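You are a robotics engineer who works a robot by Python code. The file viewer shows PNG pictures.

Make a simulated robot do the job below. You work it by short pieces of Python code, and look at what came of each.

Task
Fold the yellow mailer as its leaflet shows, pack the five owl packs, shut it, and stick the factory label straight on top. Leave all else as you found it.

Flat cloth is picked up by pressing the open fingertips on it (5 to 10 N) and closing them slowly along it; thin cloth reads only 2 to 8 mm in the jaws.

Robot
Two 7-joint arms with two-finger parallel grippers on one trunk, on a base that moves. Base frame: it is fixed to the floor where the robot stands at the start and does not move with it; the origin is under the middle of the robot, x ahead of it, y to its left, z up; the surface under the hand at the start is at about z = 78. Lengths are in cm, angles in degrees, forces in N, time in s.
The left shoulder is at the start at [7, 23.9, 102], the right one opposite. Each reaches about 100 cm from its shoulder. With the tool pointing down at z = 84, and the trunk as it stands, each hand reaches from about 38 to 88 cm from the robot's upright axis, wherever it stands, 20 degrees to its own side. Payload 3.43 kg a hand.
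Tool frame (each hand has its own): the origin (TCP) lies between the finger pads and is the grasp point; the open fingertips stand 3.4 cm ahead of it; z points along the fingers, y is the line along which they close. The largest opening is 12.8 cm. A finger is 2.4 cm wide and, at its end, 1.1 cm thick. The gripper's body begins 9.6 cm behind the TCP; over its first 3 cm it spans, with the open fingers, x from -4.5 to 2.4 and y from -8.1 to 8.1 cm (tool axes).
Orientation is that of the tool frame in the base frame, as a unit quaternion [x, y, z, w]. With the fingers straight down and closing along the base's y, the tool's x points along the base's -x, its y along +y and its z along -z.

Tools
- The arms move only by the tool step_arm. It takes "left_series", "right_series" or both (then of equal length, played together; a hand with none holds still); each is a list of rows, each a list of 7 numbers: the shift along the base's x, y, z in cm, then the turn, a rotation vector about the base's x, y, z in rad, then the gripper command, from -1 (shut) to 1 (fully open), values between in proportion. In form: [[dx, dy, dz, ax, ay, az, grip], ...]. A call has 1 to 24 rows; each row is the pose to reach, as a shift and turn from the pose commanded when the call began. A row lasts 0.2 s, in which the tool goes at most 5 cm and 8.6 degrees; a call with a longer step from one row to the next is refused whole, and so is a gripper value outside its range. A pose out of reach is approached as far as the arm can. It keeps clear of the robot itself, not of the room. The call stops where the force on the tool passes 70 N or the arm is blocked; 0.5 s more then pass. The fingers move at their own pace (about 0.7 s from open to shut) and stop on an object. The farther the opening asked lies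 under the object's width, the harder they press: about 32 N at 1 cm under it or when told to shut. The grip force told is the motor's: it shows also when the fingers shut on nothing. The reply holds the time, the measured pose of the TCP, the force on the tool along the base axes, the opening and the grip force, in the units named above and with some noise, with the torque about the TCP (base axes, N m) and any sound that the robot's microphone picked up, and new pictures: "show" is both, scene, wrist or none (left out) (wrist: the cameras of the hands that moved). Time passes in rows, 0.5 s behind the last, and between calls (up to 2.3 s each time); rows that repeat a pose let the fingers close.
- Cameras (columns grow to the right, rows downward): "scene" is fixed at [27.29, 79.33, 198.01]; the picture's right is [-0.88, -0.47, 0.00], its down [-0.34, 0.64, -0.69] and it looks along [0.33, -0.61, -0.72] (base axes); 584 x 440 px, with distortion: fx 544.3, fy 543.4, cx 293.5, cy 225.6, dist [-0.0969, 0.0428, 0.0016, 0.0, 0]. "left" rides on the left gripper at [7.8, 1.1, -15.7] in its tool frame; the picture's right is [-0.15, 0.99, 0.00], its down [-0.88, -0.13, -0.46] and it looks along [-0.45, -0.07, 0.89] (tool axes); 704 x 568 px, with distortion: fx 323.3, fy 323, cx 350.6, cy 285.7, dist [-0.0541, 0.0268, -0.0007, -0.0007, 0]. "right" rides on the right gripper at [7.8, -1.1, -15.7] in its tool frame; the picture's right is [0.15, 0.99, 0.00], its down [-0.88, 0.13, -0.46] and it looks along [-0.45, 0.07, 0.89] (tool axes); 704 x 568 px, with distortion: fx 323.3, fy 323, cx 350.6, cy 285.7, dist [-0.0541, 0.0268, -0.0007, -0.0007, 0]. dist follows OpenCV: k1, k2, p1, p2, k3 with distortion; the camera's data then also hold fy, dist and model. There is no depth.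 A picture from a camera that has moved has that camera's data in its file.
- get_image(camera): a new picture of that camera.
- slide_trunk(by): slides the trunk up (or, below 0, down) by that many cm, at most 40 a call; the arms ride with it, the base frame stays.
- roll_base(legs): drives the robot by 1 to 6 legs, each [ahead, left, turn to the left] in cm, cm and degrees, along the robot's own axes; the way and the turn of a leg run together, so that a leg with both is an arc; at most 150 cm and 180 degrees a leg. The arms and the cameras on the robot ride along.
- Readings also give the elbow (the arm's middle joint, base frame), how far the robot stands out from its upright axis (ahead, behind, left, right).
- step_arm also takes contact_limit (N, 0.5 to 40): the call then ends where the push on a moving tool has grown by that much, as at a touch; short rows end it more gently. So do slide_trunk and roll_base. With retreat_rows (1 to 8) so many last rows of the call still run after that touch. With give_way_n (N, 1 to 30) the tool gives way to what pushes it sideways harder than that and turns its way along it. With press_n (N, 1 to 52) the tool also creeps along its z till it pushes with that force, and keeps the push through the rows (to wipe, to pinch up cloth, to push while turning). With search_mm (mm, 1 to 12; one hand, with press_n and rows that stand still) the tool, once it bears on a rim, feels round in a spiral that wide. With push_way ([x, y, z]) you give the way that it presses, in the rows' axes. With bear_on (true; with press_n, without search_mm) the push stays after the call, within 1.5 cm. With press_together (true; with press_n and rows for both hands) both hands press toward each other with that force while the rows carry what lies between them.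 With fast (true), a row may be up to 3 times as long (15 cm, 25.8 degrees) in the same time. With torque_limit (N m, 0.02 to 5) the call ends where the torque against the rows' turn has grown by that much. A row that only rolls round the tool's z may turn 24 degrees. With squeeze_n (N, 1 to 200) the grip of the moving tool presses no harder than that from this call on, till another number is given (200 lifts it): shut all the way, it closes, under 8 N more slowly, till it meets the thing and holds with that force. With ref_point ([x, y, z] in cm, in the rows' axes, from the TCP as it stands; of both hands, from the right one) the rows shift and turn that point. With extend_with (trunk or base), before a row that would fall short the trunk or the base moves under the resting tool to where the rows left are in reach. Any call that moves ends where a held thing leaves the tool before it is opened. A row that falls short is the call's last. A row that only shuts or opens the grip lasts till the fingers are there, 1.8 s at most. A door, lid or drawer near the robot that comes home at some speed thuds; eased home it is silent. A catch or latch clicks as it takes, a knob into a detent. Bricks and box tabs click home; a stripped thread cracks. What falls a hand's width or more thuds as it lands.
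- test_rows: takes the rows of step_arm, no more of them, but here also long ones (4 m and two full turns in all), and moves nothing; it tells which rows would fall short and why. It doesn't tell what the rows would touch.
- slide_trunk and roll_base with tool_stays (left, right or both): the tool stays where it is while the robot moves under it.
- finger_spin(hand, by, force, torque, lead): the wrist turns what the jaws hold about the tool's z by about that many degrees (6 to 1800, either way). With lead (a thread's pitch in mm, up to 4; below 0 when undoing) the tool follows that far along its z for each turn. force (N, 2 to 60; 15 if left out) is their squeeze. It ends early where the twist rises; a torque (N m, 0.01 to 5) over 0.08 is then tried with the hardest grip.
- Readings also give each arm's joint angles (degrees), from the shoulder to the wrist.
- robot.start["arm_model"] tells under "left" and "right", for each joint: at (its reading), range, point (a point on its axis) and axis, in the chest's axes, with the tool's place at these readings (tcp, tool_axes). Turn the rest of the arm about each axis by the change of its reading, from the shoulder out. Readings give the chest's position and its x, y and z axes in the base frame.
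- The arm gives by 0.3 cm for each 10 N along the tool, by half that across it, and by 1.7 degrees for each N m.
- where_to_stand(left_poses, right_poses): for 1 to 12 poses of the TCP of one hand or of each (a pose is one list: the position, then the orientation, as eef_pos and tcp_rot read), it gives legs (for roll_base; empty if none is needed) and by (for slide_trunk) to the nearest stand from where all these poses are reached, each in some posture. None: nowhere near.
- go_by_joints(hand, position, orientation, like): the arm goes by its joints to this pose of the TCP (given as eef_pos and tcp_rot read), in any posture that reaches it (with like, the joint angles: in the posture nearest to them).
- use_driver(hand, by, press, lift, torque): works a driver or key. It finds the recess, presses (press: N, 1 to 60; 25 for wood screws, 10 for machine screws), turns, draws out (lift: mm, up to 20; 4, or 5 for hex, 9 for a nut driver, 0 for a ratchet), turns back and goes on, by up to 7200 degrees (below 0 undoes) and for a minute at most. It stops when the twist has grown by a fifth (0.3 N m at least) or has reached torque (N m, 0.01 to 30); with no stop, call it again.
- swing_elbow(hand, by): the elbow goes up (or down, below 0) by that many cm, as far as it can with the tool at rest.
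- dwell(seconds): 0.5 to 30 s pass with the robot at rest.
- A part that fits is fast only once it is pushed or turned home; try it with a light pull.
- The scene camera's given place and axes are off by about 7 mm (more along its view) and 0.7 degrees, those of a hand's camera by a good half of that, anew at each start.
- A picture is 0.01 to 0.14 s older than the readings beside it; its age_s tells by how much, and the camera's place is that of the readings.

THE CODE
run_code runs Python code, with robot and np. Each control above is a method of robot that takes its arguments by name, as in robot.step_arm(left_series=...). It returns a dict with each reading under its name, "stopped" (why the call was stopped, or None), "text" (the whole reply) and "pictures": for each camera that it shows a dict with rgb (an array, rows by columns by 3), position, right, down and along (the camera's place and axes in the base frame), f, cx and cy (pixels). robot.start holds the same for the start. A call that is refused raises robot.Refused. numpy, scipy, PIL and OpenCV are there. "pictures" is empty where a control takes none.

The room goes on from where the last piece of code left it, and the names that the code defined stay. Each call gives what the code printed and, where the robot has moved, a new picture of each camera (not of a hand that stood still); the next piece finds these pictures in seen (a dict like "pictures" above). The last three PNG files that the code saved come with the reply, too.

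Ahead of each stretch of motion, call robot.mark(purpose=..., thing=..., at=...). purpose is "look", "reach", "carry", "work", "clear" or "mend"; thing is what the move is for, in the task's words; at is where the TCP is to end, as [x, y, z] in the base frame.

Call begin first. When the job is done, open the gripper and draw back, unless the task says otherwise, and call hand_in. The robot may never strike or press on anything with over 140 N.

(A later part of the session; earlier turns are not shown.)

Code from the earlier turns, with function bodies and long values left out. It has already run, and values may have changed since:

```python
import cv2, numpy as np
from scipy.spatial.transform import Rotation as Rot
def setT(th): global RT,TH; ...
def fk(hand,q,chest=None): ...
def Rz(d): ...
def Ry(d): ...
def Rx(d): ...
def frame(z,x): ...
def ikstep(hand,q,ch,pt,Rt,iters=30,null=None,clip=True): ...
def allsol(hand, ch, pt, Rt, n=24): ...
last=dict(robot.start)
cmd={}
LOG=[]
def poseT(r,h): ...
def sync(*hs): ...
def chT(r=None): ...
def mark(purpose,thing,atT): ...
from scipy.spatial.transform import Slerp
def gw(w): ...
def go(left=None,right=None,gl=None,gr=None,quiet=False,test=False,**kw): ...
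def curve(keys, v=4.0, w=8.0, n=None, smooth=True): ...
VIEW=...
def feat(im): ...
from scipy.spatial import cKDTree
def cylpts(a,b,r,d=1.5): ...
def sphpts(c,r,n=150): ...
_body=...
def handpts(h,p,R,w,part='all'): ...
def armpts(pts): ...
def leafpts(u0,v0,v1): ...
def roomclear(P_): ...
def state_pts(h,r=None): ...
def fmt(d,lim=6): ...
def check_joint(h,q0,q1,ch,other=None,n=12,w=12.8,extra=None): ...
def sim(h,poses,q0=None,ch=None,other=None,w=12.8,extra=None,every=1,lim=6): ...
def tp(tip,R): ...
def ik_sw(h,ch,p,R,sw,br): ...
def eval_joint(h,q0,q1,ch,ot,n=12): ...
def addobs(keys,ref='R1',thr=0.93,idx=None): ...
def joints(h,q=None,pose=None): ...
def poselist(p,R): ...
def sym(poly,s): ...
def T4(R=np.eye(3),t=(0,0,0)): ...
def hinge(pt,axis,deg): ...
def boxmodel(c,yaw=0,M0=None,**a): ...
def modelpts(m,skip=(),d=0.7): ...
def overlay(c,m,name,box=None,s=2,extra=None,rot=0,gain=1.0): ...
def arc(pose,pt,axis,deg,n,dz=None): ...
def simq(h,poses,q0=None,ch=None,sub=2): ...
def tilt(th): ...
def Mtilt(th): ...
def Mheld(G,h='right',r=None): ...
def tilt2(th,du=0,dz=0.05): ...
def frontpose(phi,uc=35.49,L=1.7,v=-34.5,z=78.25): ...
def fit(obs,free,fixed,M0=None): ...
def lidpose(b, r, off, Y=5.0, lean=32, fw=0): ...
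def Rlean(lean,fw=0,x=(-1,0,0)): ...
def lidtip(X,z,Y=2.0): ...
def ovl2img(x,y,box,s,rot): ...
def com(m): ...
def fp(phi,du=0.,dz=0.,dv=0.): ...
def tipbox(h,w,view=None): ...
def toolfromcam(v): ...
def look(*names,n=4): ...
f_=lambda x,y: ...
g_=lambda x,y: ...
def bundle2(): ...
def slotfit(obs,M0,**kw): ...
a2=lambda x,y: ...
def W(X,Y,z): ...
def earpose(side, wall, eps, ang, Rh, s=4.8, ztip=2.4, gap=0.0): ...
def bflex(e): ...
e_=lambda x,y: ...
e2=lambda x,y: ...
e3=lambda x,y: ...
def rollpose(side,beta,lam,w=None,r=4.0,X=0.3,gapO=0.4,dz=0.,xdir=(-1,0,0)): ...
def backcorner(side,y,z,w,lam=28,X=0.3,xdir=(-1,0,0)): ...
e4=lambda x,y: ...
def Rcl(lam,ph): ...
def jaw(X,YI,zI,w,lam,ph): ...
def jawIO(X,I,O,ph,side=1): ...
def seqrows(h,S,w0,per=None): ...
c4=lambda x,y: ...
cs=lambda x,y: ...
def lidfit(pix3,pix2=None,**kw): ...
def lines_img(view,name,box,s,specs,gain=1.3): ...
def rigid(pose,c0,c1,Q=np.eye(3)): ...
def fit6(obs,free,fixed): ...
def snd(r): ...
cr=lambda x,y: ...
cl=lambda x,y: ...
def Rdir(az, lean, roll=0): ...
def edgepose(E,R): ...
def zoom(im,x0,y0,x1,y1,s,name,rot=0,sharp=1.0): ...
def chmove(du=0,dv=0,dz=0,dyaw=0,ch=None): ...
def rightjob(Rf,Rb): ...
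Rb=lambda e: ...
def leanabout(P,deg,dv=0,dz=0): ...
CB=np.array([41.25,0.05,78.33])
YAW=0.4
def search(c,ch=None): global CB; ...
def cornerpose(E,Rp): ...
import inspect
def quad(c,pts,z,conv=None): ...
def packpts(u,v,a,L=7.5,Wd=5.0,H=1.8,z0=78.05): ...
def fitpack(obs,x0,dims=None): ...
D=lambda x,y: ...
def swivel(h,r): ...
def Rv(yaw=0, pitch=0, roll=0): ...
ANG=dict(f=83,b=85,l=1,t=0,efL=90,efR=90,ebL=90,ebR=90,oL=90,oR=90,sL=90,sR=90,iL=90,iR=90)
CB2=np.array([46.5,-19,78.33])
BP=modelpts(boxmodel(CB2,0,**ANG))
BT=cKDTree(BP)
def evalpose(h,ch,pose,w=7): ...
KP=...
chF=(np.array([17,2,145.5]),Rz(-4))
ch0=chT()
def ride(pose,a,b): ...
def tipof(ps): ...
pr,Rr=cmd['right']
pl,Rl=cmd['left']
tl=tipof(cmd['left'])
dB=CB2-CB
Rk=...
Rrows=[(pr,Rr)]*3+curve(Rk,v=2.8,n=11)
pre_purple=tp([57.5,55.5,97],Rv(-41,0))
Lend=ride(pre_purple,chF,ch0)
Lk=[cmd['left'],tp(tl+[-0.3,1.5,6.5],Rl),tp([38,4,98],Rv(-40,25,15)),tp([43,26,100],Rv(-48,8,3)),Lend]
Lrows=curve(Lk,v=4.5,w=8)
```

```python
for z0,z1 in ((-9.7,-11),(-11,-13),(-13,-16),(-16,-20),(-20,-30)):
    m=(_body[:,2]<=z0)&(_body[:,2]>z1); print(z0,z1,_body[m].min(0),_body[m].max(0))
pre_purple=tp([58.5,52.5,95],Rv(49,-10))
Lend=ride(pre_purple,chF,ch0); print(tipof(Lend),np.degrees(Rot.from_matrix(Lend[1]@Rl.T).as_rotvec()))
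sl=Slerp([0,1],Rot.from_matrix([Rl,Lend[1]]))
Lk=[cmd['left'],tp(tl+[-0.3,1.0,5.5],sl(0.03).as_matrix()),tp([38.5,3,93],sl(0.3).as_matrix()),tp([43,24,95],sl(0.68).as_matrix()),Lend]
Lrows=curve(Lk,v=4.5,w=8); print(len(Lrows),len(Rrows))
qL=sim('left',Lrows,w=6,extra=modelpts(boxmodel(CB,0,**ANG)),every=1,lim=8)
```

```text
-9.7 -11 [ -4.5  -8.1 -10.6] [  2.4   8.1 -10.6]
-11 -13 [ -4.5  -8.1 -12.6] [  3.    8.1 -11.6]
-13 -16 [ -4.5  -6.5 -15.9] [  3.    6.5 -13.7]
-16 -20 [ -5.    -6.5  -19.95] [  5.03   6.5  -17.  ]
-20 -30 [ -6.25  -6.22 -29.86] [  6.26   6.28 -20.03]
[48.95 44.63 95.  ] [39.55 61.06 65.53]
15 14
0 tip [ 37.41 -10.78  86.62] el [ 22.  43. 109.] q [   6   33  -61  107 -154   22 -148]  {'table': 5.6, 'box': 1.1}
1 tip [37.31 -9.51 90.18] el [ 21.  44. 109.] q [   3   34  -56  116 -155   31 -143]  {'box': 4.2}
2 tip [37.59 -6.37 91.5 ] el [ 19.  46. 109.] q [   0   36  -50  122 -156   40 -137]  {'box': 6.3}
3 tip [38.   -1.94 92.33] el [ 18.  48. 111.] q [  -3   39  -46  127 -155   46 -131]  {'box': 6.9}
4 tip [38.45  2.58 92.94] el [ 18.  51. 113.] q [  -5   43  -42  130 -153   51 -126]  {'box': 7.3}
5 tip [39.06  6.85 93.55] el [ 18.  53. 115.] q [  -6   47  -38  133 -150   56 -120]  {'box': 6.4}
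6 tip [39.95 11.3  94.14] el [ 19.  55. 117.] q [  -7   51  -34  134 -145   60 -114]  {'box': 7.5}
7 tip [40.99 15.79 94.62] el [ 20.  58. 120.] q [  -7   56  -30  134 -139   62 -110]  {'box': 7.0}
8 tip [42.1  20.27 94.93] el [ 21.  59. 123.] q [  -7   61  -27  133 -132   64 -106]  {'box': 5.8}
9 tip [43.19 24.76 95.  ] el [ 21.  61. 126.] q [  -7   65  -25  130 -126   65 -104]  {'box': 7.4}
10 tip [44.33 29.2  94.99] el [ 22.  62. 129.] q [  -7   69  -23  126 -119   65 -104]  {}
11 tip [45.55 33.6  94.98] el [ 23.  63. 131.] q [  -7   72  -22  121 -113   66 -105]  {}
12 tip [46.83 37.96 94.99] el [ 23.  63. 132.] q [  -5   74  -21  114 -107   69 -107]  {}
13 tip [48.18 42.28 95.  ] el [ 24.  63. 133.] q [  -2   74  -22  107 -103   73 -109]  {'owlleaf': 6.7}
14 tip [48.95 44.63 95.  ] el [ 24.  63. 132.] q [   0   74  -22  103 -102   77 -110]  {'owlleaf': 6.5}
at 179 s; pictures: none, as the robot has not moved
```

```python
ex=[]
for a in (0,5,10,15,20):
    for b in np.arange(-20,21,2.5): ex.append(ch0[0]*[1,1,0]+ch0[1]@[a,b,0]+[0,0,77])
overlay(VIEW['scene'],None,'a.png',box=(380,260,584,440),s=5,extra=np.array(ex))
pe=Rrows[-1]; te=tipof(pe)
over=tp([67,-22,107],Rv(-12,22)); Rst=ride(over,chF,ch0); print(tipof(Rst))
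Rrows2=curve([pe,tp(te+[0,0,6],pe[1]),tp([46,-29.5,96],Rv(-10,12)),Rst],v=4.5)
qa=simq('right',Rrows)[1][-1]
qR=sim('right',Rrows2,q0=qa,w=5,extra=BP,lim=8)
for f in np.linspace(0,1,6):
    ch=(ch0[0]*(1-f)+chF[0]*f,Rz(-14.5*(1-f)-4*f)); o=[]
    for h,q in (('right',qR),('left',qL)):
        p,R,pts,_=fk(h,q,ch); A=np.concatenate([handpts(h,p,R,7),armpts(pts)]); d=roomclear(A); d['box']=BT.query(A)[0].min(); o.append((h,np.round(p),fmt(d,9)))
    print(round(f,1),o)
pre_or=tp([78.5,-15.5,92],Rv(-46,0))
R3=curve([over,tp([75,-18,104],Rv(-32,8)),pre_or,tp([80.5,-16.2,78.4],Rv(-46,0))],v=4.5)
q3=sim('right',R3,q0=qR,ch=chF,w=7,extra=BP,lim=8)
```

```text
[ 44.08 -30.18 107.07]
0 tip [ 46.78 -29.57  81.58] el [ 14. -37. 108.] q [ 20  16 -30  87  24 -97  13]  {'table': 3.5, 'sill': 6.7, 'box': 2.1}
1 tip [ 46.79 -29.57  85.5 ] el [ 14. -37. 108.] q [  21   17  -29   92   26 -103   14]  {'table': 7.4, 'sill': 6.2, 'box': 2.3}
2 tip [ 46.74 -29.54  89.4 ] el [ 13. -38. 108.] q [  19   17  -27  101   24 -106   19]  {'sill': 5.8, 'box': 4.3}
3 tip [ 46.32 -29.48  93.29] el [ 12. -38. 107.] q [  18   18  -25  109   22 -109   24]  {'sill': 5.6, 'box': 6.4}
4 tip [ 45.85 -29.54  97.18] el [ 12. -38. 107.] q [  17   18  -24  117   20 -112   29]  {'sill': 5.6, 'box': 6.9}
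5 tip [ 45.25 -29.72 101.07] el [ 13. -44. 111.] q [  23   26  -34  123   27 -112   46]  {'wall': 5.6, 'sill': 2.0, 'box': 7.5}
6 tip [ 44.53 -30.   104.94] el [ 15. -48. 115.] q [  31   33  -42  129   33 -112   62]  {'wall': 0.9, 'sill': 3.6}
7 tip [ 44.08 -30.18 107.07] el [ 16. -51. 118.] q [  36   36  -48  132   35 -112   70]  {'wall': -1.2, 'sill': 6.1}
0.0 [('right', array([ 43., -30., 110.]), {'wall': -1.3, 'sill': 6.0}), ('left', array([50., 45., 98.]), {'owlleaf': 5.9})]
0.2 [('right', array([ 47., -28., 110.]), {'wall': -0.7, 'sill': 6.0, 'box': 5.7}), ('left', array([52., 47., 98.]), {'owlleaf': 5.6})]
0.4 [('right', array([ 52., -27., 110.]), {'wall': -0.1, 'sill': 6.0, 'box': 3.7}), ('left', array([54., 48., 98.]), {'owlleaf': 5.7})]
0.6 [('right', array([ 57., -25., 110.]), {'wall': 0.7, 'sill': 6.1, 'box': 4.1}), ('left', array([55., 50., 98.]), {'owlleaf': 6.4})]
0.8 [('right', array([ 61., -23., 110.]), {'wall': 1.4, 'sill': 6.2, 'box': 6.5}), ('left', array([57., 51., 98.]), {'owlleaf': 7.8})]
1.0 [('right', array([ 66., -22., 110.]), {'wall': 2.3, 'sill': 6.4}), ('left', array([59., 53., 98.]), {})]
0 tip [ 68.81 -21.18 106.83] el [ 45. -45. 117.] q [  37   33  -47  127   37 -114   71]  {'wall': 4.2, 'sill': 7.1}
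1 tip [ 71.74 -19.8  106.04] el [ 48. -43. 119.] q [  42   30  -49  118   41 -113   77]  {'wall': 6.1}
2 tip [ 74.07 -18.57 104.78] el [ 50. -40. 118.] q [  44   25  -48  109   42 -114   79]  {}
3 tip [ 75.99 -17.31 102.42] el [ 51. -38. 118.] q [  44   22  -47  100   42 -112   81]  {}
4 tip [ 77.26 -16.27  98.29] el [ 51. -36. 117.] q [  43   19  -47   92   40 -108   82]  {}
5 tip [ 78.14 -15.63  93.98] el [ 50. -35. 116.] q [  41   17  -47   84   39 -103   83]  {}
6 tip [ 78.98 -15.5   89.62] el [ 50. -33. 115.] q [ 40  15 -47  77  38 -97  81]  {'box': 6.9}
7 tip [ 79.74 -15.59  85.23] el [ 50. -32. 115.] q [ 40  13 -48  69  37 -90  78]  {'table': 7.2, 'yleaf': 6.2, 'pole': 6.1, 'box': 5.8}
8 tip [ 80.31 -15.89  80.82] el [ 50. -30. 114.] q [ 40  11 -49  59  36 -83  75]  {'table': 2.8, 'yleaf': 3.5, 'pole': 5.0, 'box': 4.4}
9 tip [ 80.5 -16.2  78.4] el [ 50. -29. 114.] q [ 40  10 -49  54  35 -79  73]  {'table': 0.4, 'yleaf': 2.3, 'pole': 5.3, 'box': 3.9}
at 179 s; pictures: a.png
```

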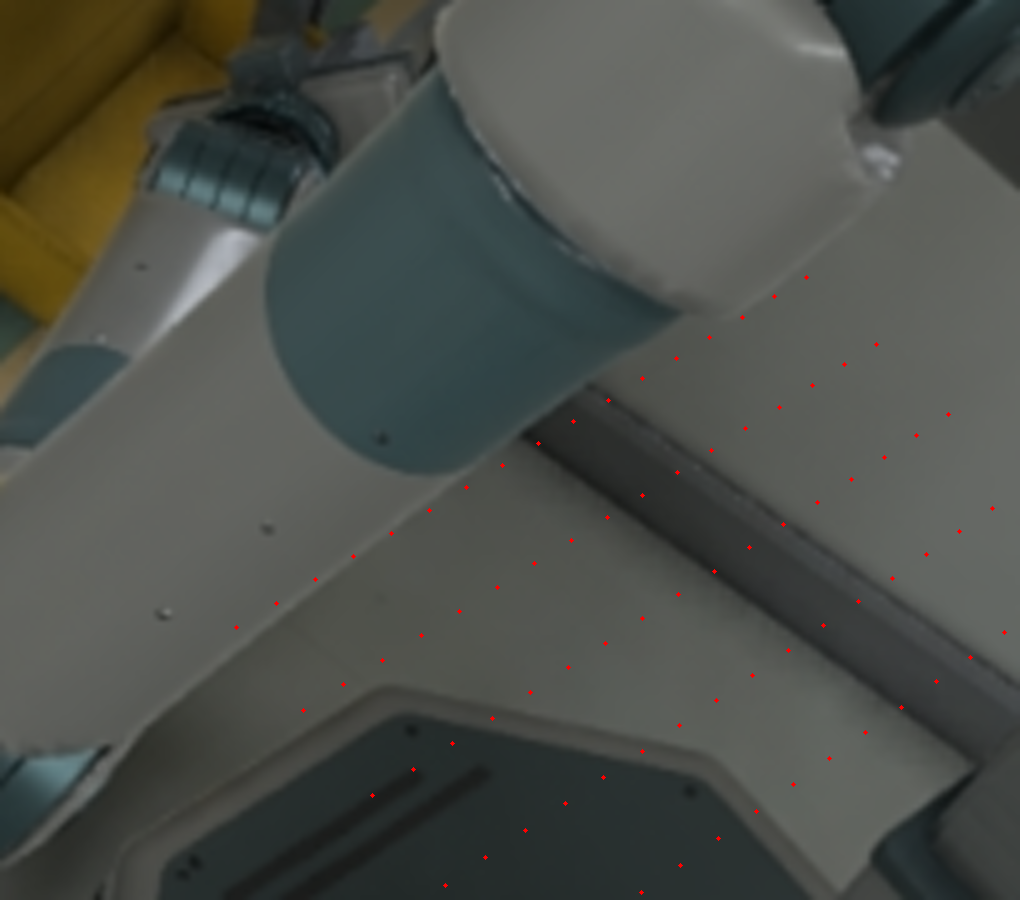

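```python
CB=np.array([41.25,-0.1,78.33])
BP=modelpts(boxmodel(CB,YAW,**ANG)); BT=cKDTree(BP)
KP={'orange':('right',tp([80.5,-16.2,78.4],Rv(-46))),'blueL':('right',tp([88.3,-46.6,78.9],Rv(-64,30))),
'Rmid':('right',tp(CB+[0,0,0.5],Rv(0))),'RmidUp':('right',tp(CB+[0,0,9],Rv(0))),'Rright':('right',tp(CB+[0,-5.6,0.8],Rv(-90,30))),'Rpass':('right',tp([46,-23,88],Rv(-30))),
'greenL':('left',tp([75.4,28.5,78.9],Rv(99,-28))),'purple':('left',tp([60,53.3,78.5],Rv(49,-10))),'Lplace':('left',tp(CB+[0,5.6,0.5],Rv(90,-10))),'LplaceUp':('left',tp(CB+[0,2.8,9],Rv(90,-28))),
'label':('left',tp([89,58.7,85],Rv(0,70)@Rz(90)))}
for c in [(10,2,135,0),(12,2,140,0),(15,2,145,0),(12,4,135,-5)]:
    ch=(np.array(c[:3],float),Rz(c[3])); print(c)
    for k,(h,ps) in KP.items(): print('  ',k,evalpose(h,ch,ps))
```

```text
(10, 2, 135, 0)
   orange d 71 30:q6 88 box 8.7 | 60:q6 80 pole 11.8 | 90:q6 68 pole 12.4 | 120:q6 55 pole 12.8
   blueL d 75 30:q6 65 sill 12.2 | 60:q6 64 sill 10.6 | 90:q6 59 wall 11.4 | 120:q6 52 wall 12.3
   Rmid d 44 30:q6 108 box 3.7 | 60:q6 94 box 2.9 | 90:q6 74 box 2.0 | 120:q6 52 box 2.7
   RmidUp d 39 30:q6 122 box 6.7 | 60:q6 104 box 6.0 | 90:q6 81 box 8.1 | 120:q6 55 box 8.7
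   Rright d 50 30:q6 131 box 3.1 | 60:q6 118 box 1.0 | 90:q6 97 box 0.2 | 120:q6 73 box 1.3
   Rpass d 36 30:q6 124 sill 4.3 | 60:q6 106 sill -3.4 | 90:q6 82 wall -6.2 | 120:q6 58 wall -2.1
   greenL d 67 30:q6 86 owlleaf 0.5 | 60:q6 71 owlleaf 0.7 | 90:q6 55 owlleaf 0.5 | 120:q6 41 owlleaf 1.4
   purple d 63 30:q6 105 owlleaf 11.8 | 60:q6 92 owlleaf 12.3 | 90:q6 74 owlleaf 12.5 | 120:q6 55 owlleaf 12.6
   Lplace d 42 30:q6 99 box 4.6 | 60:q6 84 box 3.8 | 90:q6 65 box 3.6 | 120:q6 46 box 3.4
   LplaceUp d 36 30:q6 94 box 9.0 | 60:q6 74 box 9.1 | 90:q6 54 box 9.1 | 120:q6 37 box 9.0
   label d 70 30:q6 22 table 10.9 | 60:q6 10 table 11.1 | 90:q6 11 table 11.5 | 120:q6 25 table 12.3
(12, 2, 140, 0)
   orange d 71 30:q6 83 box 10.7 | 60:q6 75 pole 11.9 | 90:q6 64 pole 12.6 | 120:q6 51 pole 12.9
   blueL d 75 30:q6 59 sill 14.3 | 60:q6 58 sill 13.4 | 90:q6 54 wall 12.8 | 120:q6 48 wall 13.4
   Rmid d 46 30:q6 100 box 3.6 | 60:q6 88 box 3.1 | 90:q6 70 box 2.3 | 120:q6 50 box 2.7
   RmidUp d 41 30:q6 114 box 7.7 | 60:q6 98 box 6.8 | 90:q6 77 box 8.3 | 120:q6 54 box 8.7
   Rright d 53 30:q6 124 box 3.1 | 60:q6 112 box 1.1 | 90:q6 93 box 0.4 | 120:q6 70 box 1.3
   Rpass d 37 30:q6 116 sill 4.6 | 60:q6 100 sill -2.1 | 90:q6 80 wall -5.9 | 120:q6 58 wall -1.9
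   greenL d 68 30:q6 81 owlleaf 0.4 | 60:q6 67 owlleaf 0.3 | 90:q6 52 owlleaf 0.9 | 120:q6 38 owlleaf 1.6
   purple d 64 30:q6 99 owlleaf 11.8 | 60:q6 87 owlleaf 12.3 | 90:q6 70 owlleaf 12.5 | 120:q6 52 owlleaf 12.6
   Lplace d 44 30:q6 91 box 5.0 | 60:q6 77 box 3.9 | 90:q6 61 box 3.6 | 120:q6 45 box 3.4
   LplaceUp d 38 30:q6 85 box 9.6 | 60:q6 68 box 9.5 | 90:q6 50 box 9.3 | 120:q6 38 box 8.8
   label d 72 30:q6 23 owlleaf 10.9 | 60:q6 14 table 11.3 | 90:q6 17 table 11.8 | 120:q6 28 table 12.5
(15, 2, 145, 0)
   orange d 71 30:q6 78 pole 11.6 | 60:q6 71 pole 12.1 | 90:q6 60 pole 12.8 | 120:q6 47 pole 13.1
   blueL d 75 30:q6 54 yleaf 15.8 | 60:q6 54 wall 14.6 | 90:q6 50 wall 13.3 | 120:q6 45 wall 13.8
   Rmid d 49 30:q6 92 box 3.6 | 60:q6 81 box 3.2 | 90:q6 66 box 2.4 | 120:q6 48 box 2.7
   RmidUp d 42 30:q6 106 box 8.2 | 60:q6 92 box 7.4 | 90:q6 74 box 8.4 | 120:q6 53 box 8.6
   Rright d 55 30:q6 116 box 3.1 | 60:q6 106 box 1.3 | 90:q6 88 box 0.8 | 120:q6 66 box 1.2
   Rpass d 39 30:q6 107 sill 5.1 | 60:q6 94 wall -0.7 | 90:q6 76 wall -5.5 | 120:q6 58 wall -1.7
   greenL d 69 30:q6 77 owlleaf 0.4 | 60:q6 63 owlleaf 0.4 | 90:q6 48 owlleaf 1.0 | 120:q6 35 owlleaf 1.9
   purple d 65 30:q6 94 owlleaf 11.6 | 60:q6 82 owlleaf 12.3 | 90:q6 66 owlleaf 12.5 | 120:q6 49 owlleaf 12.6
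   Lplace d 47 30:q6 82 box 5.2 | 60:q6 71 box 3.9 | 90:q6 57 box 3.7 | 120:q6 44 box 3.4
   LplaceUp d 41 30:q6 76 box 10.2 | 60:q6 61 box 9.9 | 90:q6 47 box 9.3 | 120:q6 39 box 8.7
   label d 74 30:q6 26 owlleaf 10.6 | 60:q6 21 table 11.6 | 90:q6 24 table 12.0 | 120:q6 32 table 12.7
(12, 4, 135, -5)
   orange d 71 30:q6 88 box 8.1 | 60:q6 80 pole 11.8 | 90:q6 68 pole 12.4 | 120:q6 55 pole 12.7
   blueL d 75 30:q6 63 sill 13.4 | 60:q6 62 sill 11.9 | 90:q6 57 wall 12.9 | 120:q6 51 wall 13.6
   Rmid d 43 30:q6 108 box 3.7 | 60:q6 94 box 3.1 | 90:q6 74 box 2.1 | 120:q6 53 box 2.7
   RmidUp d 38 30:q6 123 box 6.9 | 60:q6 104 box 6.2 | 90:q6 81 box 8.1 | 120:q6 56 box 8.7
   Rright d 50 30:q6 131 box 3.1 | 60:q6 119 box 1.2 | 90:q6 98 box 0.2 | 120:q6 73 box 1.3
   Rpass d 36 30:q6 124 sill 5.5 | 60:q6 106 sill -3.4 | 90:q6 82 wall -5.7 | 120:q6 58 wall -2.2
   greenL d 63 30:q6 88 owlleaf 0.2 | 60:q6 71 owlleaf 0.3 | 90:q6 52 owlleaf 1.2 | 120:q6 35 owlleaf 2.0
   purple d 60 30:q6 108 owlleaf 11.9 | 60:q6 93 owlleaf 12.3 | 90:q6 74 owlleaf 12.7 | 120:q6 53 owlleaf 12.8
   Lplace d 40 30:q6 98 box 4.3 | 60:q6 84 box 3.6 | 90:q6 67 box 3.4 | 120:q6 50 box 3.3
   LplaceUp d 34 30:q6 92 box 8.8 | 60:q6 74 box 8.8 | 90:q6 57 box 8.7 | 120:q6 44 box 8.5
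   label d 67 30:q6 23 table 10.8 | 60:q6 7 table 11.0 | 90:q6 11 table 11.5 | 120:q6 27 table 12.4
at 179 s; pictures: none, as the robot has not moved
```

```python
def evalpose(h,ch,pose,w=8.5,sws=(30,60,90,120)):
    out=[]; p,R=pose
    s=ch[0]+ch[1]@np.array([6.59,23.95 if h=='left' else -23.95,0]); wr=p-23.6*R[:,2]
    H=handpts(h,p,R,w,'body'); d=roomclear(H); d['box']=BT.query(H)[0].min(); k=min(d,key=d.get); out.append(f'hand {k} {d[k]:.1f}')
    for sw,el,q6 in allsol(h,ch,p,R):
        if sw not in sws: continue
        A=np.concatenate([cylpts(s,el,6.3,2),sphpts(el,7.7),cylpts(el,wr,5.5,2)])
        d=roomclear(A); d['box']=BT.query(A)[0].min(); k=min(d,key=d.get)
        out.append(f'{sw}:q6 {q6:.0f} {k} {d[k]:.1f}')
    return 'd %.0f '%np.linalg.norm(wr-s)+' | '.join(out)
for c in [(7,2,145,-8),(13,6,145,-8),(7,6,130,-8)]:
    ch=(np.array(c[:3],float),Rz(c[3])); print(c)
    for y,pi in ((99,0),(99,-15),(99,-40),(99,-50),(189,0),(189,15)):
        print('  green',y,pi,evalpose('left',ch,tp([75.4,28.5,78.9],Rv(y,pi)),sws=(60,90,120,150)))
    for k,(h,ps) in {'orangeL35':('right',tp([80.5,-16.2,78.9],Rv(44,35))),'blueL35':('right',tp([88.3,-46.6,78.9],Rv(-64,35))),
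        'Rmid':('right',tp(CB+[0,0,0.9],Rv(90,35))),'RmidUp':('right',tp(CB+[0,-5,9],Rv(90,35))),'Rpass':('right',tp([46,-21,88],Rv(60,35))),'R0':('right',tp(CB+[0,-3,9],Rv(0,35))),'Rpass0':('right',tp([46,-23,88],Rv(-20,35)))}.items(): print('  ',k,evalpose(h,ch,ps,sws=(0,15,30,45)))
```

```text
(7, 2, 145, -8)
  green 99 0 d 70 hand owlleaf 4.9 | 60:q6 72 owlleaf 0.4 | 90:q6 60 owlleaf 2.4 | 120:q6 47 owlleaf 4.0 | 150:q6 35 owlleaf 4.9
  green 99 -15 d 71 hand owlleaf 3.8 | 60:q6 66 owlleaf 0.5 | 90:q6 53 owlleaf 0.9 | 120:q6 41 owlleaf 2.4 | 150:q6 32 owlleaf 3.5
  green 99 -40 d 75 hand owlleaf 5.0 | 60:q6 66 owlleaf 0.4 | 90:q6 60 owlleaf 1.0 | 120:q6 55 owlleaf 1.5 | 150:q6 55 owlleaf 1.6
  green 99 -50 d 78 hand owlleaf 5.6
  green 189 0 d 70 hand owlleaf 4.9 | 60:q6 72 owlleaf 0.4 | 90:q6 60 owlleaf 2.4 | 120:q6 47 owlleaf 4.0 | 150:q6 35 owlleaf 4.9
  green 189 15 d 77 hand owlleaf 11.6
   orangeL35 d 74 hand table 9.7 | 0:q6 51 box 10.7 | 15:q6 48 box 11.7 | 30:q6 45 box 12.9 | 45:q6 41 sill 13.5
   blueL35 d 84 hand yleaf 7.5
   Rmid d 54 hand box 0.2 | 0:q6 82 box 8.1 | 15:q6 74 box 7.9 | 30:q6 66 sill 7.4 | 45:q6 57 sill 3.0
   RmidUp d 47 hand box 0.4 | 0:q6 98 box 11.6 | 15:q6 90 box 12.3 | 30:q6 80 sill 5.6 | 45:q6 70 sill 0.7
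   Rpass d 46 hand sill 8.8 | 0:q6 97 sill 12.0 | 15:q6 89 sill 11.8 | 30:q6 79 sill 6.2 | 45:q6 69 sill 0.3
   R0 d 43 hand box 12.0 | 0:q6 79 sill 13.9 | 15:q6 85 sill 9.6 | 30:q6 90 sill 7.0 | 45:q6 93 sill 6.5
   Rpass0 d 41 hand box 6.5 | 0:q6 72 sill 17.7 | 15:q6 76 sill 10.0 | 30:q6 80 sill 3.3 | 45:q6 84 sill -0.0
(13, 6, 145, -8)
  green 99 0 d 65 hand owlleaf 4.9 | 60:q6 76 owlleaf 0.3 | 90:q6 61 owlleaf 2.8 | 120:q6 44 owlleaf 4.9 | 150:q6 27 owlleaf 5.6
  green 99 -15 d 66 hand owlleaf 3.8 | 60:q6 67 owlleaf 0.5 | 90:q6 51 owlleaf 1.3 | 120:q6 33 owlleaf 3.3 | 150:q6 19 owlleaf 4.2
  green 99 -40 d 69 hand owlleaf 5.0 | 60:q6 62 owlleaf 2.3 | 90:q6 48 owlleaf 3.3 | 120:q6 38 owlleaf 3.7 | 150:q6 38 owlleaf 3.6
  green 99 -50 d 72 hand owlleaf 5.6 | 60:q6 65 owlleaf 4.4 | 90:q6 55 owlleaf 5.3 | 120:q6 50 owlleaf 5.4 | 150:q6 52 owlleaf 4.7
  green 189 0 d 65 hand owlleaf 4.9 | 60:q6 76 owlleaf 0.3 | 90:q6 61 owlleaf 2.8 | 120:q6 44 owlleaf 4.9 | 150:q6 27 owlleaf 5.6
  green 189 15 d 72 hand owlleaf 11.6 | 60:q6 83 owlleaf 2.2 | 90:q6 72 owlleaf 5.5 | 120:q6 60 owlleaf 8.3 | 150:q6 50 owlleaf 9.9
   orangeL35 d 70 hand table 9.7 | 0:q6 61 box 7.7 | 15:q6 56 box 9.6 | 30:q6 51 box 11.7 | 45:q6 45 sill 10.7
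   blueL35 d 80 hand yleaf 7.5
   Rmid d 50 hand box 0.2 | 0:q6 84 box 8.4 | 15:q6 76 box 8.2 | 30:q6 67 box 7.8 | 45:q6 58 sill 4.5
   RmidUp d 44 hand box 0.4 | 0:q6 102 box 11.3 | 15:q6 93 box 11.9 | 30:q6 83 sill 9.3 | 45:q6 72 sill 3.3
   Rpass d 44 hand sill 8.8 | 0:q6 104 sill 12.3 | 15:q6 95 sill 12.0 | 30:q6 85 sill 11.8 | 45:q6 74 sill 6.3
   R0 d 40 hand box 12.0 | 0:q6 79 sill 11.3 | 15:q6 86 sill 7.9 | 30:q6 92 sill 6.4 | 45:q6 96 sill 7.3
   Rpass0 d 38 hand box 6.5 | 0:q6 65 box 19.2 | 15:q6 69 sill 15.0 | 30:q6 73 sill 7.7 | 45:q6 77 sill 2.6
(7, 6, 130, -8)
  green 99 0 d 63 hand owlleaf 4.9 | 60:q6 90 owlleaf 0.5 | 90:q6 73 owlleaf 0.9 | 120:q6 54 owlleaf 3.8 | 150:q6 37 owlleaf 5.0
  green 99 -15 d 63 hand owlleaf 3.8 | 60:q6 81 owlleaf 0.4 | 90:q6 62 owlleaf 0.9 | 120:q6 43 owlleaf 2.4 | 150:q6 29 owlleaf 3.6
  green 99 -40 d 66 hand owlleaf 5.0 | 60:q6 70 owlleaf 3.1 | 90:q6 53 owlleaf 3.9 | 120:q6 41 owlleaf 4.0 | 150:q6 39 owlleaf 3.4
  green 99 -50 d 68 hand owlleaf 5.6 | 60:q6 70 owlleaf 5.7 | 90:q6 56 owlleaf 6.6 | 120:q6 48 owlleaf 6.4 | 150:q6 49 owlleaf 5.2
  green 189 0 d 63 hand owlleaf 4.9 | 60:q6 90 owlleaf 0.5 | 90:q6 73 owlleaf 0.9 | 120:q6 54 owlleaf 3.8 | 150:q6 37 owlleaf 5.0
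  green 189 15 d 70 hand owlleaf 11.6 | 60:q6 97 owlleaf 0.5 | 90:q6 84 owlleaf 2.1 | 120:q6 70 owlleaf 5.9 | 150:q6 60 owlleaf 8.0
   orangeL35 d 66 hand table 9.7 | 0:q6 77 box 3.9 | 15:q6 72 box 7.0 | 30:q6 66 box 9.9 | 45:q6 60 sill 6.9
   blueL35 d 78 hand yleaf 7.5
   Rmid d 42 hand box 0.2 | 0:q6 107 box 5.9 | 15:q6 98 box 6.0 | 30:q6 88 box 5.8 | 45:q6 77 sill 3.5
   RmidUp d 37 hand box 0.4 | 0:q6 124 box 10.7 | 15:q6 113 box 11.0 | 30:q6 101 sill 8.7 | 45:q6 89 sill 0.8
   Rpass d 38 hand sill 8.8 | 0:q6 123 sill 11.8 | 15:q6 112 sill 11.6 | 30:q6 100 sill 6.7 | 45:q6 88 sill -1.0
   R0 d 30 hand box 12.0 | 0:q6 104 box 16.5 | 15:q6 109 box 14.7 | 30:q6 113 sill 13.2 | 45:q6 115 sill 9.9
   Rpass0 d 29 hand box 6.5 | 0:q6 100 box 16.3 | 15:q6 102 sill 17.1 | 30:q6 104 sill 8.7 | 45:q6 105 sill 1.1
at 179 s; pictures: none, as the robot has not moved
```

```python
chF=(np.array([12,4,145.5]),Rz(-6))
def sim2(L,Rr_,qL=None,qR=None,ch=None,wl=8,wr=8,every=1,lim=7,bt=None):
    ch=ch or chT(); bt=bt or BT
    q={'left':np.array(qL if qL is not None else last['left_joint angles']),'right':np.array(qR if qR is not None else last['right_joint angles'])}
    ser={'left':L,'right':Rr_}; n=max(len(L or []),len(Rr_ or [])); w={'left':wl,'right':wr}
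    for i in range(n):
        A={};s=''
        for h in ('left','right'):
            ps=ser[h]
            if ps: p,R=ps[min(i,len(ps)-1)]; q[h],e,pts=ikstep(h,q[h],ch,p,R)
            else: p,R,pts,_=fk(h,q[h],ch); e=0
            if i%every and i!=n-1: continue
            ww=w[h] if np.isscalar(w[h]) else w[h][min(i,len(w[h])-1)]
            A[h]=np.concatenate([handpts(h,p,R,ww),armpts(pts)]); d=roomclear(A[h]); d['box']=bt.query(A[h])[0].min()
            if ps and i<len(ps): s+=f" {h[0].upper()} tip {np.round(p+3.4*R[:,2],1)} el {np.round(pts[3])} q {np.round(q[h]).astype(int)} {'' if e<0.1 else 'ERR%.1f'%e} {fmt(d,lim)}\n  "
        if A: print(i,s,'pair %.1f'%cKDTree(A['left'][::2]).query(A['right'][::2])[0].min())
    return q['left'],q['right']
pre_purple=tp([59,52.5,93],Rv(49,-10)); pre_or=tp([79,-16,92],Rv(-46,0))
Lend=ride(pre_purple,chF,ch0); Rend=ride(pre_or,chF,ch0); print(tipof(Lend),tipof(Rend))
sl=Slerp([0,1],Rot.from_matrix([Rl,Lend[1]]))
Lk=[cmd['left'],tp(tl+[-0.5,2.0,3.5],sl(0.02).as_matrix()),tp([38,3,91.5],sl(0.28).as_matrix()),tp([43,25,93],sl(0.66).as_matrix()),Lend]
Lrows=curve(Lk,v=4.5,w=8)
tr=tipof(cmd['right'])
Rk=[cmd['right'],tp(tr+[0,0,4],Rr),tp(tr+[0.2,-1.5,7.5],Rv(-3)),tp([44,-21,89],Rv(-20)),tp([51,-27,91],Rv(-38)),Rend]
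Rrows=[cmd['right']]*2+curve(Rk,v=3.6,w=6)
n=max(len(Lrows),len(Rrows)); print(len(Lrows),len(Rrows))
wl=list(np.interp(np.arange(n),[0,4,n-1],[0,0,9.5])); wr=list(np.interp(np.arange(n),[0,1,5,n-1],[2.5,3,3,7.5]))
qL,qR=sim2(Lrows,Rrows,wl=wl,wr=wr)
for f in np.linspace(0,1,5):
    ch=(ch0[0]*(1-f)+chF[0]*f,Rz(-14.5*(1-f)-6*f)); o=[]
    for h,q in (('right',qR),('left',qL)):
        p,R,pts,_=fk(h,q,ch); A=np.concatenate([handpts(h,p,R,8),armpts(pts)]); d=roomclear(A); d['box']=BT.query(A)[0].min(); o.append((h,np.round(p),fmt(d,9)))
    print(round(f,1),o)
```

```text
[52.6  43.58 93.  ] [ 62.58 -27.08  92.06]
15 15
0  L tip [ 37.2 -10.   86.3] el [ 22.  44. 109.] q [   6   34  -61  107 -154   20 -148]  {'box': 1.3}
   R tip [ 41.5 -10.5  79.5] el [ 11. -26. 104.] q [ 13   3 -40  91  12 -99  26]  {'table': 1.4, 'box': 0.7}
   pair 1.6
1  L tip [37.2 -7.2 88.8] el [ 20.  46. 110.] q [   2   37  -55  115 -155   29 -143]  {'box': 4.2}
   R tip [ 41.5 -10.5  79.5] el [ 11. -26. 104.] q [ 13   3 -40  91  12 -99  26]  {'table': 1.4, 'box': 0.9}
   pair 1.6
2  L tip [37.4 -3.8 90.1] el [ 18.  48. 110.] q [  -2   39  -49  121 -156   37 -137]  {'box': 5.3}
   R tip [ 41.5 -10.5  81.3] el [ 11. -26. 104.] q [  13    3  -40   94   12 -102   26]  {'table': 3.2, 'box': 0.9}
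   pair 2.9
3  L tip [37.7  0.1 91.1] el [ 17.  50. 112.] q [  -5   41  -45  126 -155   43 -131]  {'box': 6.2}
   R tip [ 41.6 -10.7  84.7] el [ 12. -26. 105.] q [  14    3  -39   99   12 -107   28]  {'table': 6.6, 'box': 1.1}
   pair 6.0
4  L tip [38.1  4.1 91.6] el [ 17.  52. 113.] q [  -7   44  -41  129 -153   48 -125]  {'box': 6.9}
   R tip [ 41.8 -12.4  87.2] el [ 12. -26. 105.] q [  14    3  -37  102   12 -112   30]  {'box': 2.7}
   pair 11.0
5  L tip [38.8  8.5 92.1] el [ 17.  54. 116.] q [  -9   48  -37  131 -150   52 -120]  {'box': 6.4}
   R tip [ 42.3 -15.2  88. ] el [ 12. -27. 105.] q [  14    4  -34  103   12 -113   33]  {'box': 1.6}
   pair 16.6
6  L tip [39.7 12.9 92.5] el [ 18.  56. 118.] q [ -10   53  -33  132 -145   55 -115]  {}
   R tip [ 43.1 -18.5  88.5] el [ 12. -28. 105.] q [  15    5  -30  103   13 -113   34]  {'box': 2.5}
   pair 23.0
7  L tip [40.8 17.3 92.8] el [ 19.  59. 121.] q [ -10   58  -30  132 -140   56 -111]  {'box': 7.0}
   R tip [ 44.1 -21.3  89.1] el [ 13. -29. 105.] q [  16    6  -26  103   13 -114   36]  {'box': 4.1}
   pair 29.6
8  L tip [42.  21.6 93. ] el [ 20.  60. 124.] q [ -10   62  -27  130 -133   57 -108]  {'box': 6.8}
   R tip [ 45.8 -23.8  89.8] el [ 14. -30. 106.] q [  18    6  -23  100   14 -114   38]  {'box': 5.3}
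   pair 35.9
9  L tip [43.3 25.9 93. ] el [ 21.  61. 127.] q [ -10   66  -26  127 -127   59 -106]  {}
   R tip [ 48.2 -25.9  90.4] el [ 16. -30. 107.] q [  20    6  -20   97   13 -114   40]  {'box': 6.6}
   pair 39.2
10  L tip [44.9 30.1 93. ] el [ 22.  62. 129.] q [  -8   69  -24  122 -120   61 -106]  {}
   R tip [ 50.8 -27.   91. ] el [ 19. -30. 108.] q [  24    4  -18   92   12 -113   43]  {}
   pair 39.5
11  L tip [46.8 34.1 93. ] el [ 23.  62. 130.] q [  -5   70  -24  117 -113   64 -107]  {}
   R tip [ 54.  -27.   91.4] el [ 22. -29. 109.] q [  27    2  -17   85   10 -111   47]  {}
   pair 39.5
12  L tip [48.9 37.9 93. ] el [ 24.  62. 130.] q [  -1   70  -24  109 -108   70 -108]  {'owlleaf': 5.0}
   R tip [ 57.4 -27.1  91.7] el [ 24. -28. 111.] q [  32    0  -16   78    9 -109   50]  {}
   pair 39.3
13  L tip [51.3 41.6 93. ] el [ 25.  61. 129.] q [   5   69  -25  101 -106   77 -110]  {'owlleaf': 2.3}
   R tip [ 60.7 -27.1  92. ] el [ 27. -27. 113.] q [  36   -2  -15   69    7 -105   53]  {}
   pair 38.8
14  L tip [52.6 43.6 93. ] el [ 27.  60. 128.] q [   9   67  -26   96 -105   81 -111]  {'owlleaf': 0.9}
   R tip [ 62.6 -27.1  92.1] el [ 29. -27. 115.] q [  39   -3  -14   64    7 -103   54]  {}
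   pair 38.6
0.0 [('right', array([ 62., -27.,  95.]), {}), ('left', array([53., 44., 96.]), {'owlleaf': 1.4})]
0.2 [('right', array([ 67., -25.,  95.]), {}), ('left', array([55., 46., 96.]), {'owlleaf': 2.3})]
0.5 [('right', array([ 71., -22.,  95.]), {}), ('left', array([56., 48., 96.]), {'owlleaf': 4.4})]
0.8 [('right', array([ 75., -19.,  95.]), {}), ('left', array([58., 51., 96.]), {'owlleaf': 6.1})]
1.0 [('right', array([ 79., -16.,  95.]), {}), ('left', array([59., 53., 96.]), {'owlleaf': 8.3})]
at 179 s; pictures: none, as the robot has not moved
```

```python
pre_purple=tp([55,54.5,94],Rv(49,-10)); pre_or=tp([78,-16,92],Rv(-46,5))
Lend=ride(pre_purple,chF,ch0); Rend=ride(pre_or,chF,ch0); print(tipof(Lend),tipof(Rend))
sl=Slerp([0,1],Rot.from_matrix([Rl,Lend[1]]))
Lk=[cmd['left'],tp(tl+[-0.5,2.0,3.5],sl(0.02).as_matrix()),tp([38,3,91.5],sl(0.28).as_matrix()),tp([42,25,93],sl(0.66).as_matrix()),Lend]
Lrows=curve(Lk,v=4.5,w=8)
Rk=[cmd['right'],tp(tr+[0,0,4],Rv(0,4)),tp(tr+[0.2,-1.2,7.3],Rv(0,10)),tp([44.5,-21,88.5],Rv(-14,16)),tp([51.5,-26.5,90.5],Rv(-35,12)),Rend]
Rrows=[cmd['right']]*2+curve(Rk,v=3.6,w=6)
n=max(len(Lrows),len(Rrows)); print(len(Lrows),len(Rrows))
wl=list(np.interp(np.arange(n),[0,4,n-1],[0,0,10])); wr=list(np.interp(np.arange(n),[0,1,5,n-1],[2.6,3,3,7.5]))
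qL,qR=sim2(Lrows,Rrows,wl=wl,wr=wr,every=2)
t=go(left=Lrows,right=Rrows,gl=[gw(w) for w in wl],gr=[gw(w) for w in wr],test=True)
```

```text
[48.92 46.13 94.  ] [ 61.59 -26.94  92.06]
15 15
0  L tip [ 37.2 -10.   86.4] el [ 22.  44. 109.] q [   6   34  -61  107 -154   21 -148]  {'box': 1.3}
   R tip [ 41.5 -10.5  79.5] el [ 11. -26. 104.] q [ 13   3 -40  91  12 -99  26]  {'table': 1.4, 'box': 0.7}
   pair 1.6
2  L tip [37.4 -3.6 90.2] el [ 18.  48. 111.] q [  -2   39  -49  121 -156   37 -137]  {'box': 5.4}
   R tip [ 41.5 -10.5  81.4] el [ 11. -26. 104.] q [  12    4  -41   96   10 -101   27]  {'table': 3.3, 'box': 0.9}
   pair 2.4
4  L tip [38.1  4.4 91.7] el [ 17.  52. 114.] q [  -7   45  -40  129 -153   49 -125]  {'box': 7.0}
   R tip [ 41.9 -12.6  87.2] el [  8. -28. 104.] q [  10    7  -40  110    7 -103   30]  {'box': 2.4}
   pair 10.8
6  L tip [39.5 13.3 92.4] el [ 18.  57. 118.] q [ -10   53  -33  132 -145   55 -114]  {}
   R tip [ 43.8 -19.5  88.2] el [  7. -31. 104.] q [   9   11  -34  112    6 -101   33]  {'box': 4.1}
   pair 23.2
8  L tip [41.4 22.3 92.9] el [ 19.  61. 125.] q [ -11   63  -27  130 -133   58 -107]  {}
   R tip [ 46.9 -24.1  89.4] el [ 10. -31. 105.] q [  12    9  -28  108    6 -103   38]  {'box': 5.2}
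   pair 34.8
10  L tip [43.6 31.1 93.3] el [ 21.  63. 131.] q [ -12   72  -23  124 -120   59 -104]  {}
   R tip [ 51.3 -26.5  90.4] el [ 15. -29. 106.] q [  19    6  -24   99    5 -105   44]  {'box': 6.8}
   pair 39.8
12  L tip [46.4 39.7 93.7] el [ 23.  64. 134.] q [  -8   76  -22  113 -106   64 -107]  {}
   R tip [ 56.6 -26.9  91.4] el [ 21. -27. 109.] q [  27    1  -19   86    3 -106   50]  {}
   pair 39.9
14  L tip [48.9 46.1 94. ] el [ 24.  63. 133.] q [  -1   75  -23  101 -101   74 -111]  {'owlleaf': 5.2}
   R tip [ 61.6 -26.9  92.1] el [ 27. -26. 113.] q [  35   -3  -16   71    3 -103   56]  {}
   pair 39.2
test: every row is in reach
at 179 s; pictures: scene
```

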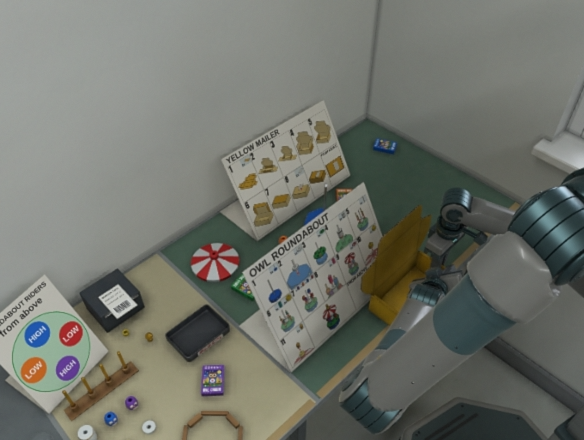

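```python
Lk=[tp(tl+[0,0,1.7],Rl),tp(tl+[-0.4,2.2,4.2],sl(0.03).as_matrix()),tp([38,3,91.5],sl(0.28).as_matrix()),tp([42,25,93],sl(0.66).as_matrix()),Lend]
Lrows=[Lk[0]]+curve(Lk,v=4.5,w=8); Rrows=[cmd['right']]*3+curve(Rk,v=3.6,w=6); n=max(len(Lrows),len(Rrows))
wl=list(np.interp(np.arange(n),[0,5,n-1],[0,0,10])); wr=list(np.interp(np.arange(n),[0,1,2,6,n-1],[0.88,2.6,3,3,7.5]))
mark('reach','orange and purple owl packs',Rend[0])
r=go(left=Lrows,right=Rrows,gl=[gw(w) for w in wl],gr=[gw(w) for w in wr],show='none'); snd(r)
print(swivel('left',last),swivel('right',last))
```

```text
t 183.5 stopped: None {"left joints allow a turn about the tool's z of": [60.0, -300.0], "right joints allow a turn about the tool's z of": [70.0, -270.0], 'stops so far': 1}
  left tip [49.14 46.1  93.94] z [-0.14 -0.12 -0.98] F [0.71 0.75 0.2 ] M [-0.02  0.02  0.01] w 9.96 0.0 el [ 24.74  62.95 134.03] q [  -1   76  -24  102 -100   72 -110]
  right tip [ 61.69 -26.99  92.13] z [ 0.05 -0.08 -1.  ] F [-1.37  1.03  0.  ] M [-0.01  0.01 -0.01] w 7.49 0.1 el [ 26.79 -26.28 112.23] q [  35   -3  -16   73    2 -104   56]
SOUND: []
(np.float64(99.3116495911234), np.float64(54.18505403072803)) (np.float64(7.976732129831333), np.float64(65.9399492289999))
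at 184 s; pictures: scene, right, left
```

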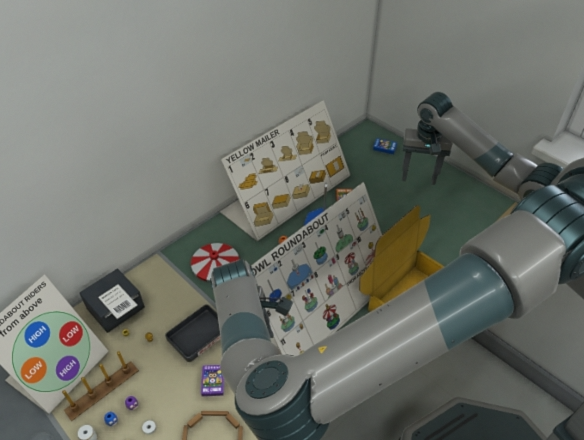

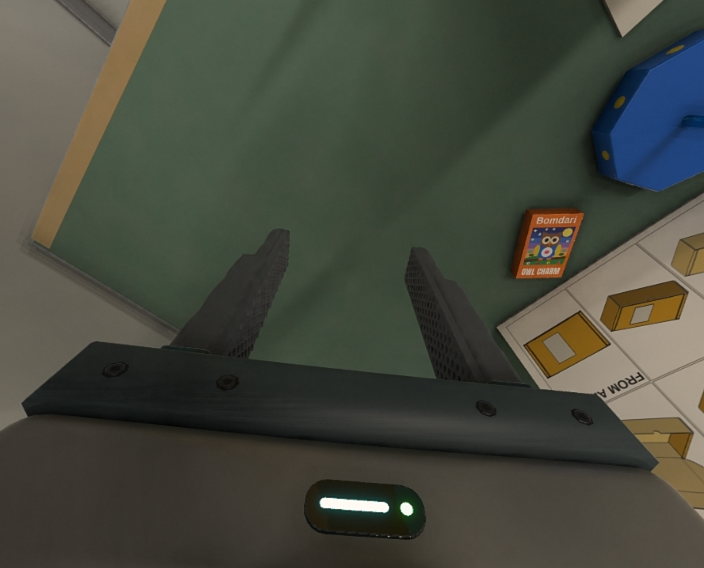

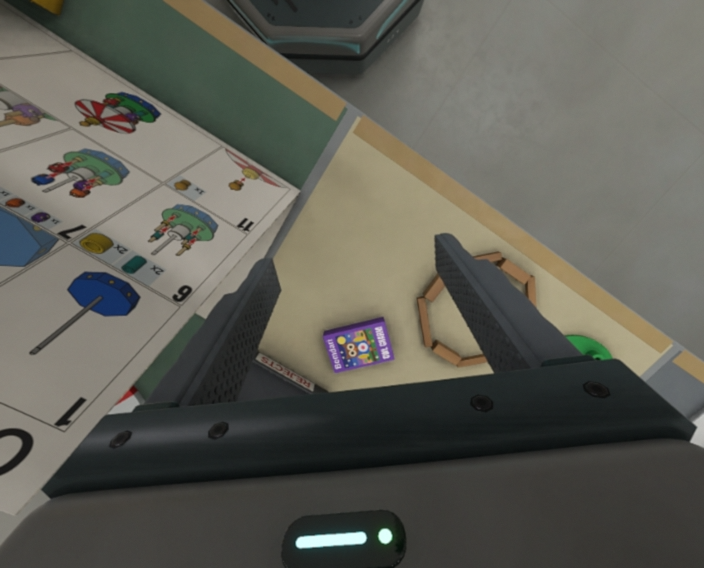

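```python
look('scene','left','right',n=8)
V1={k:dict(v) for k,v in VIEW.items()}
zoom(VIEW['right']['rgb'],490,195,704,410,5,'a.png',sharp=0.7)
zoom(VIEW['left']['rgb'],310,300,410,390,10,'b.png',sharp=0.7)
overlay(VIEW['scene'],boxmodel(CB,YAW,**ANG),'c.png',box=(345,195,465,325),s=8)
```

```text
at 184 s; pictures: a.png, b.png, c.png
```

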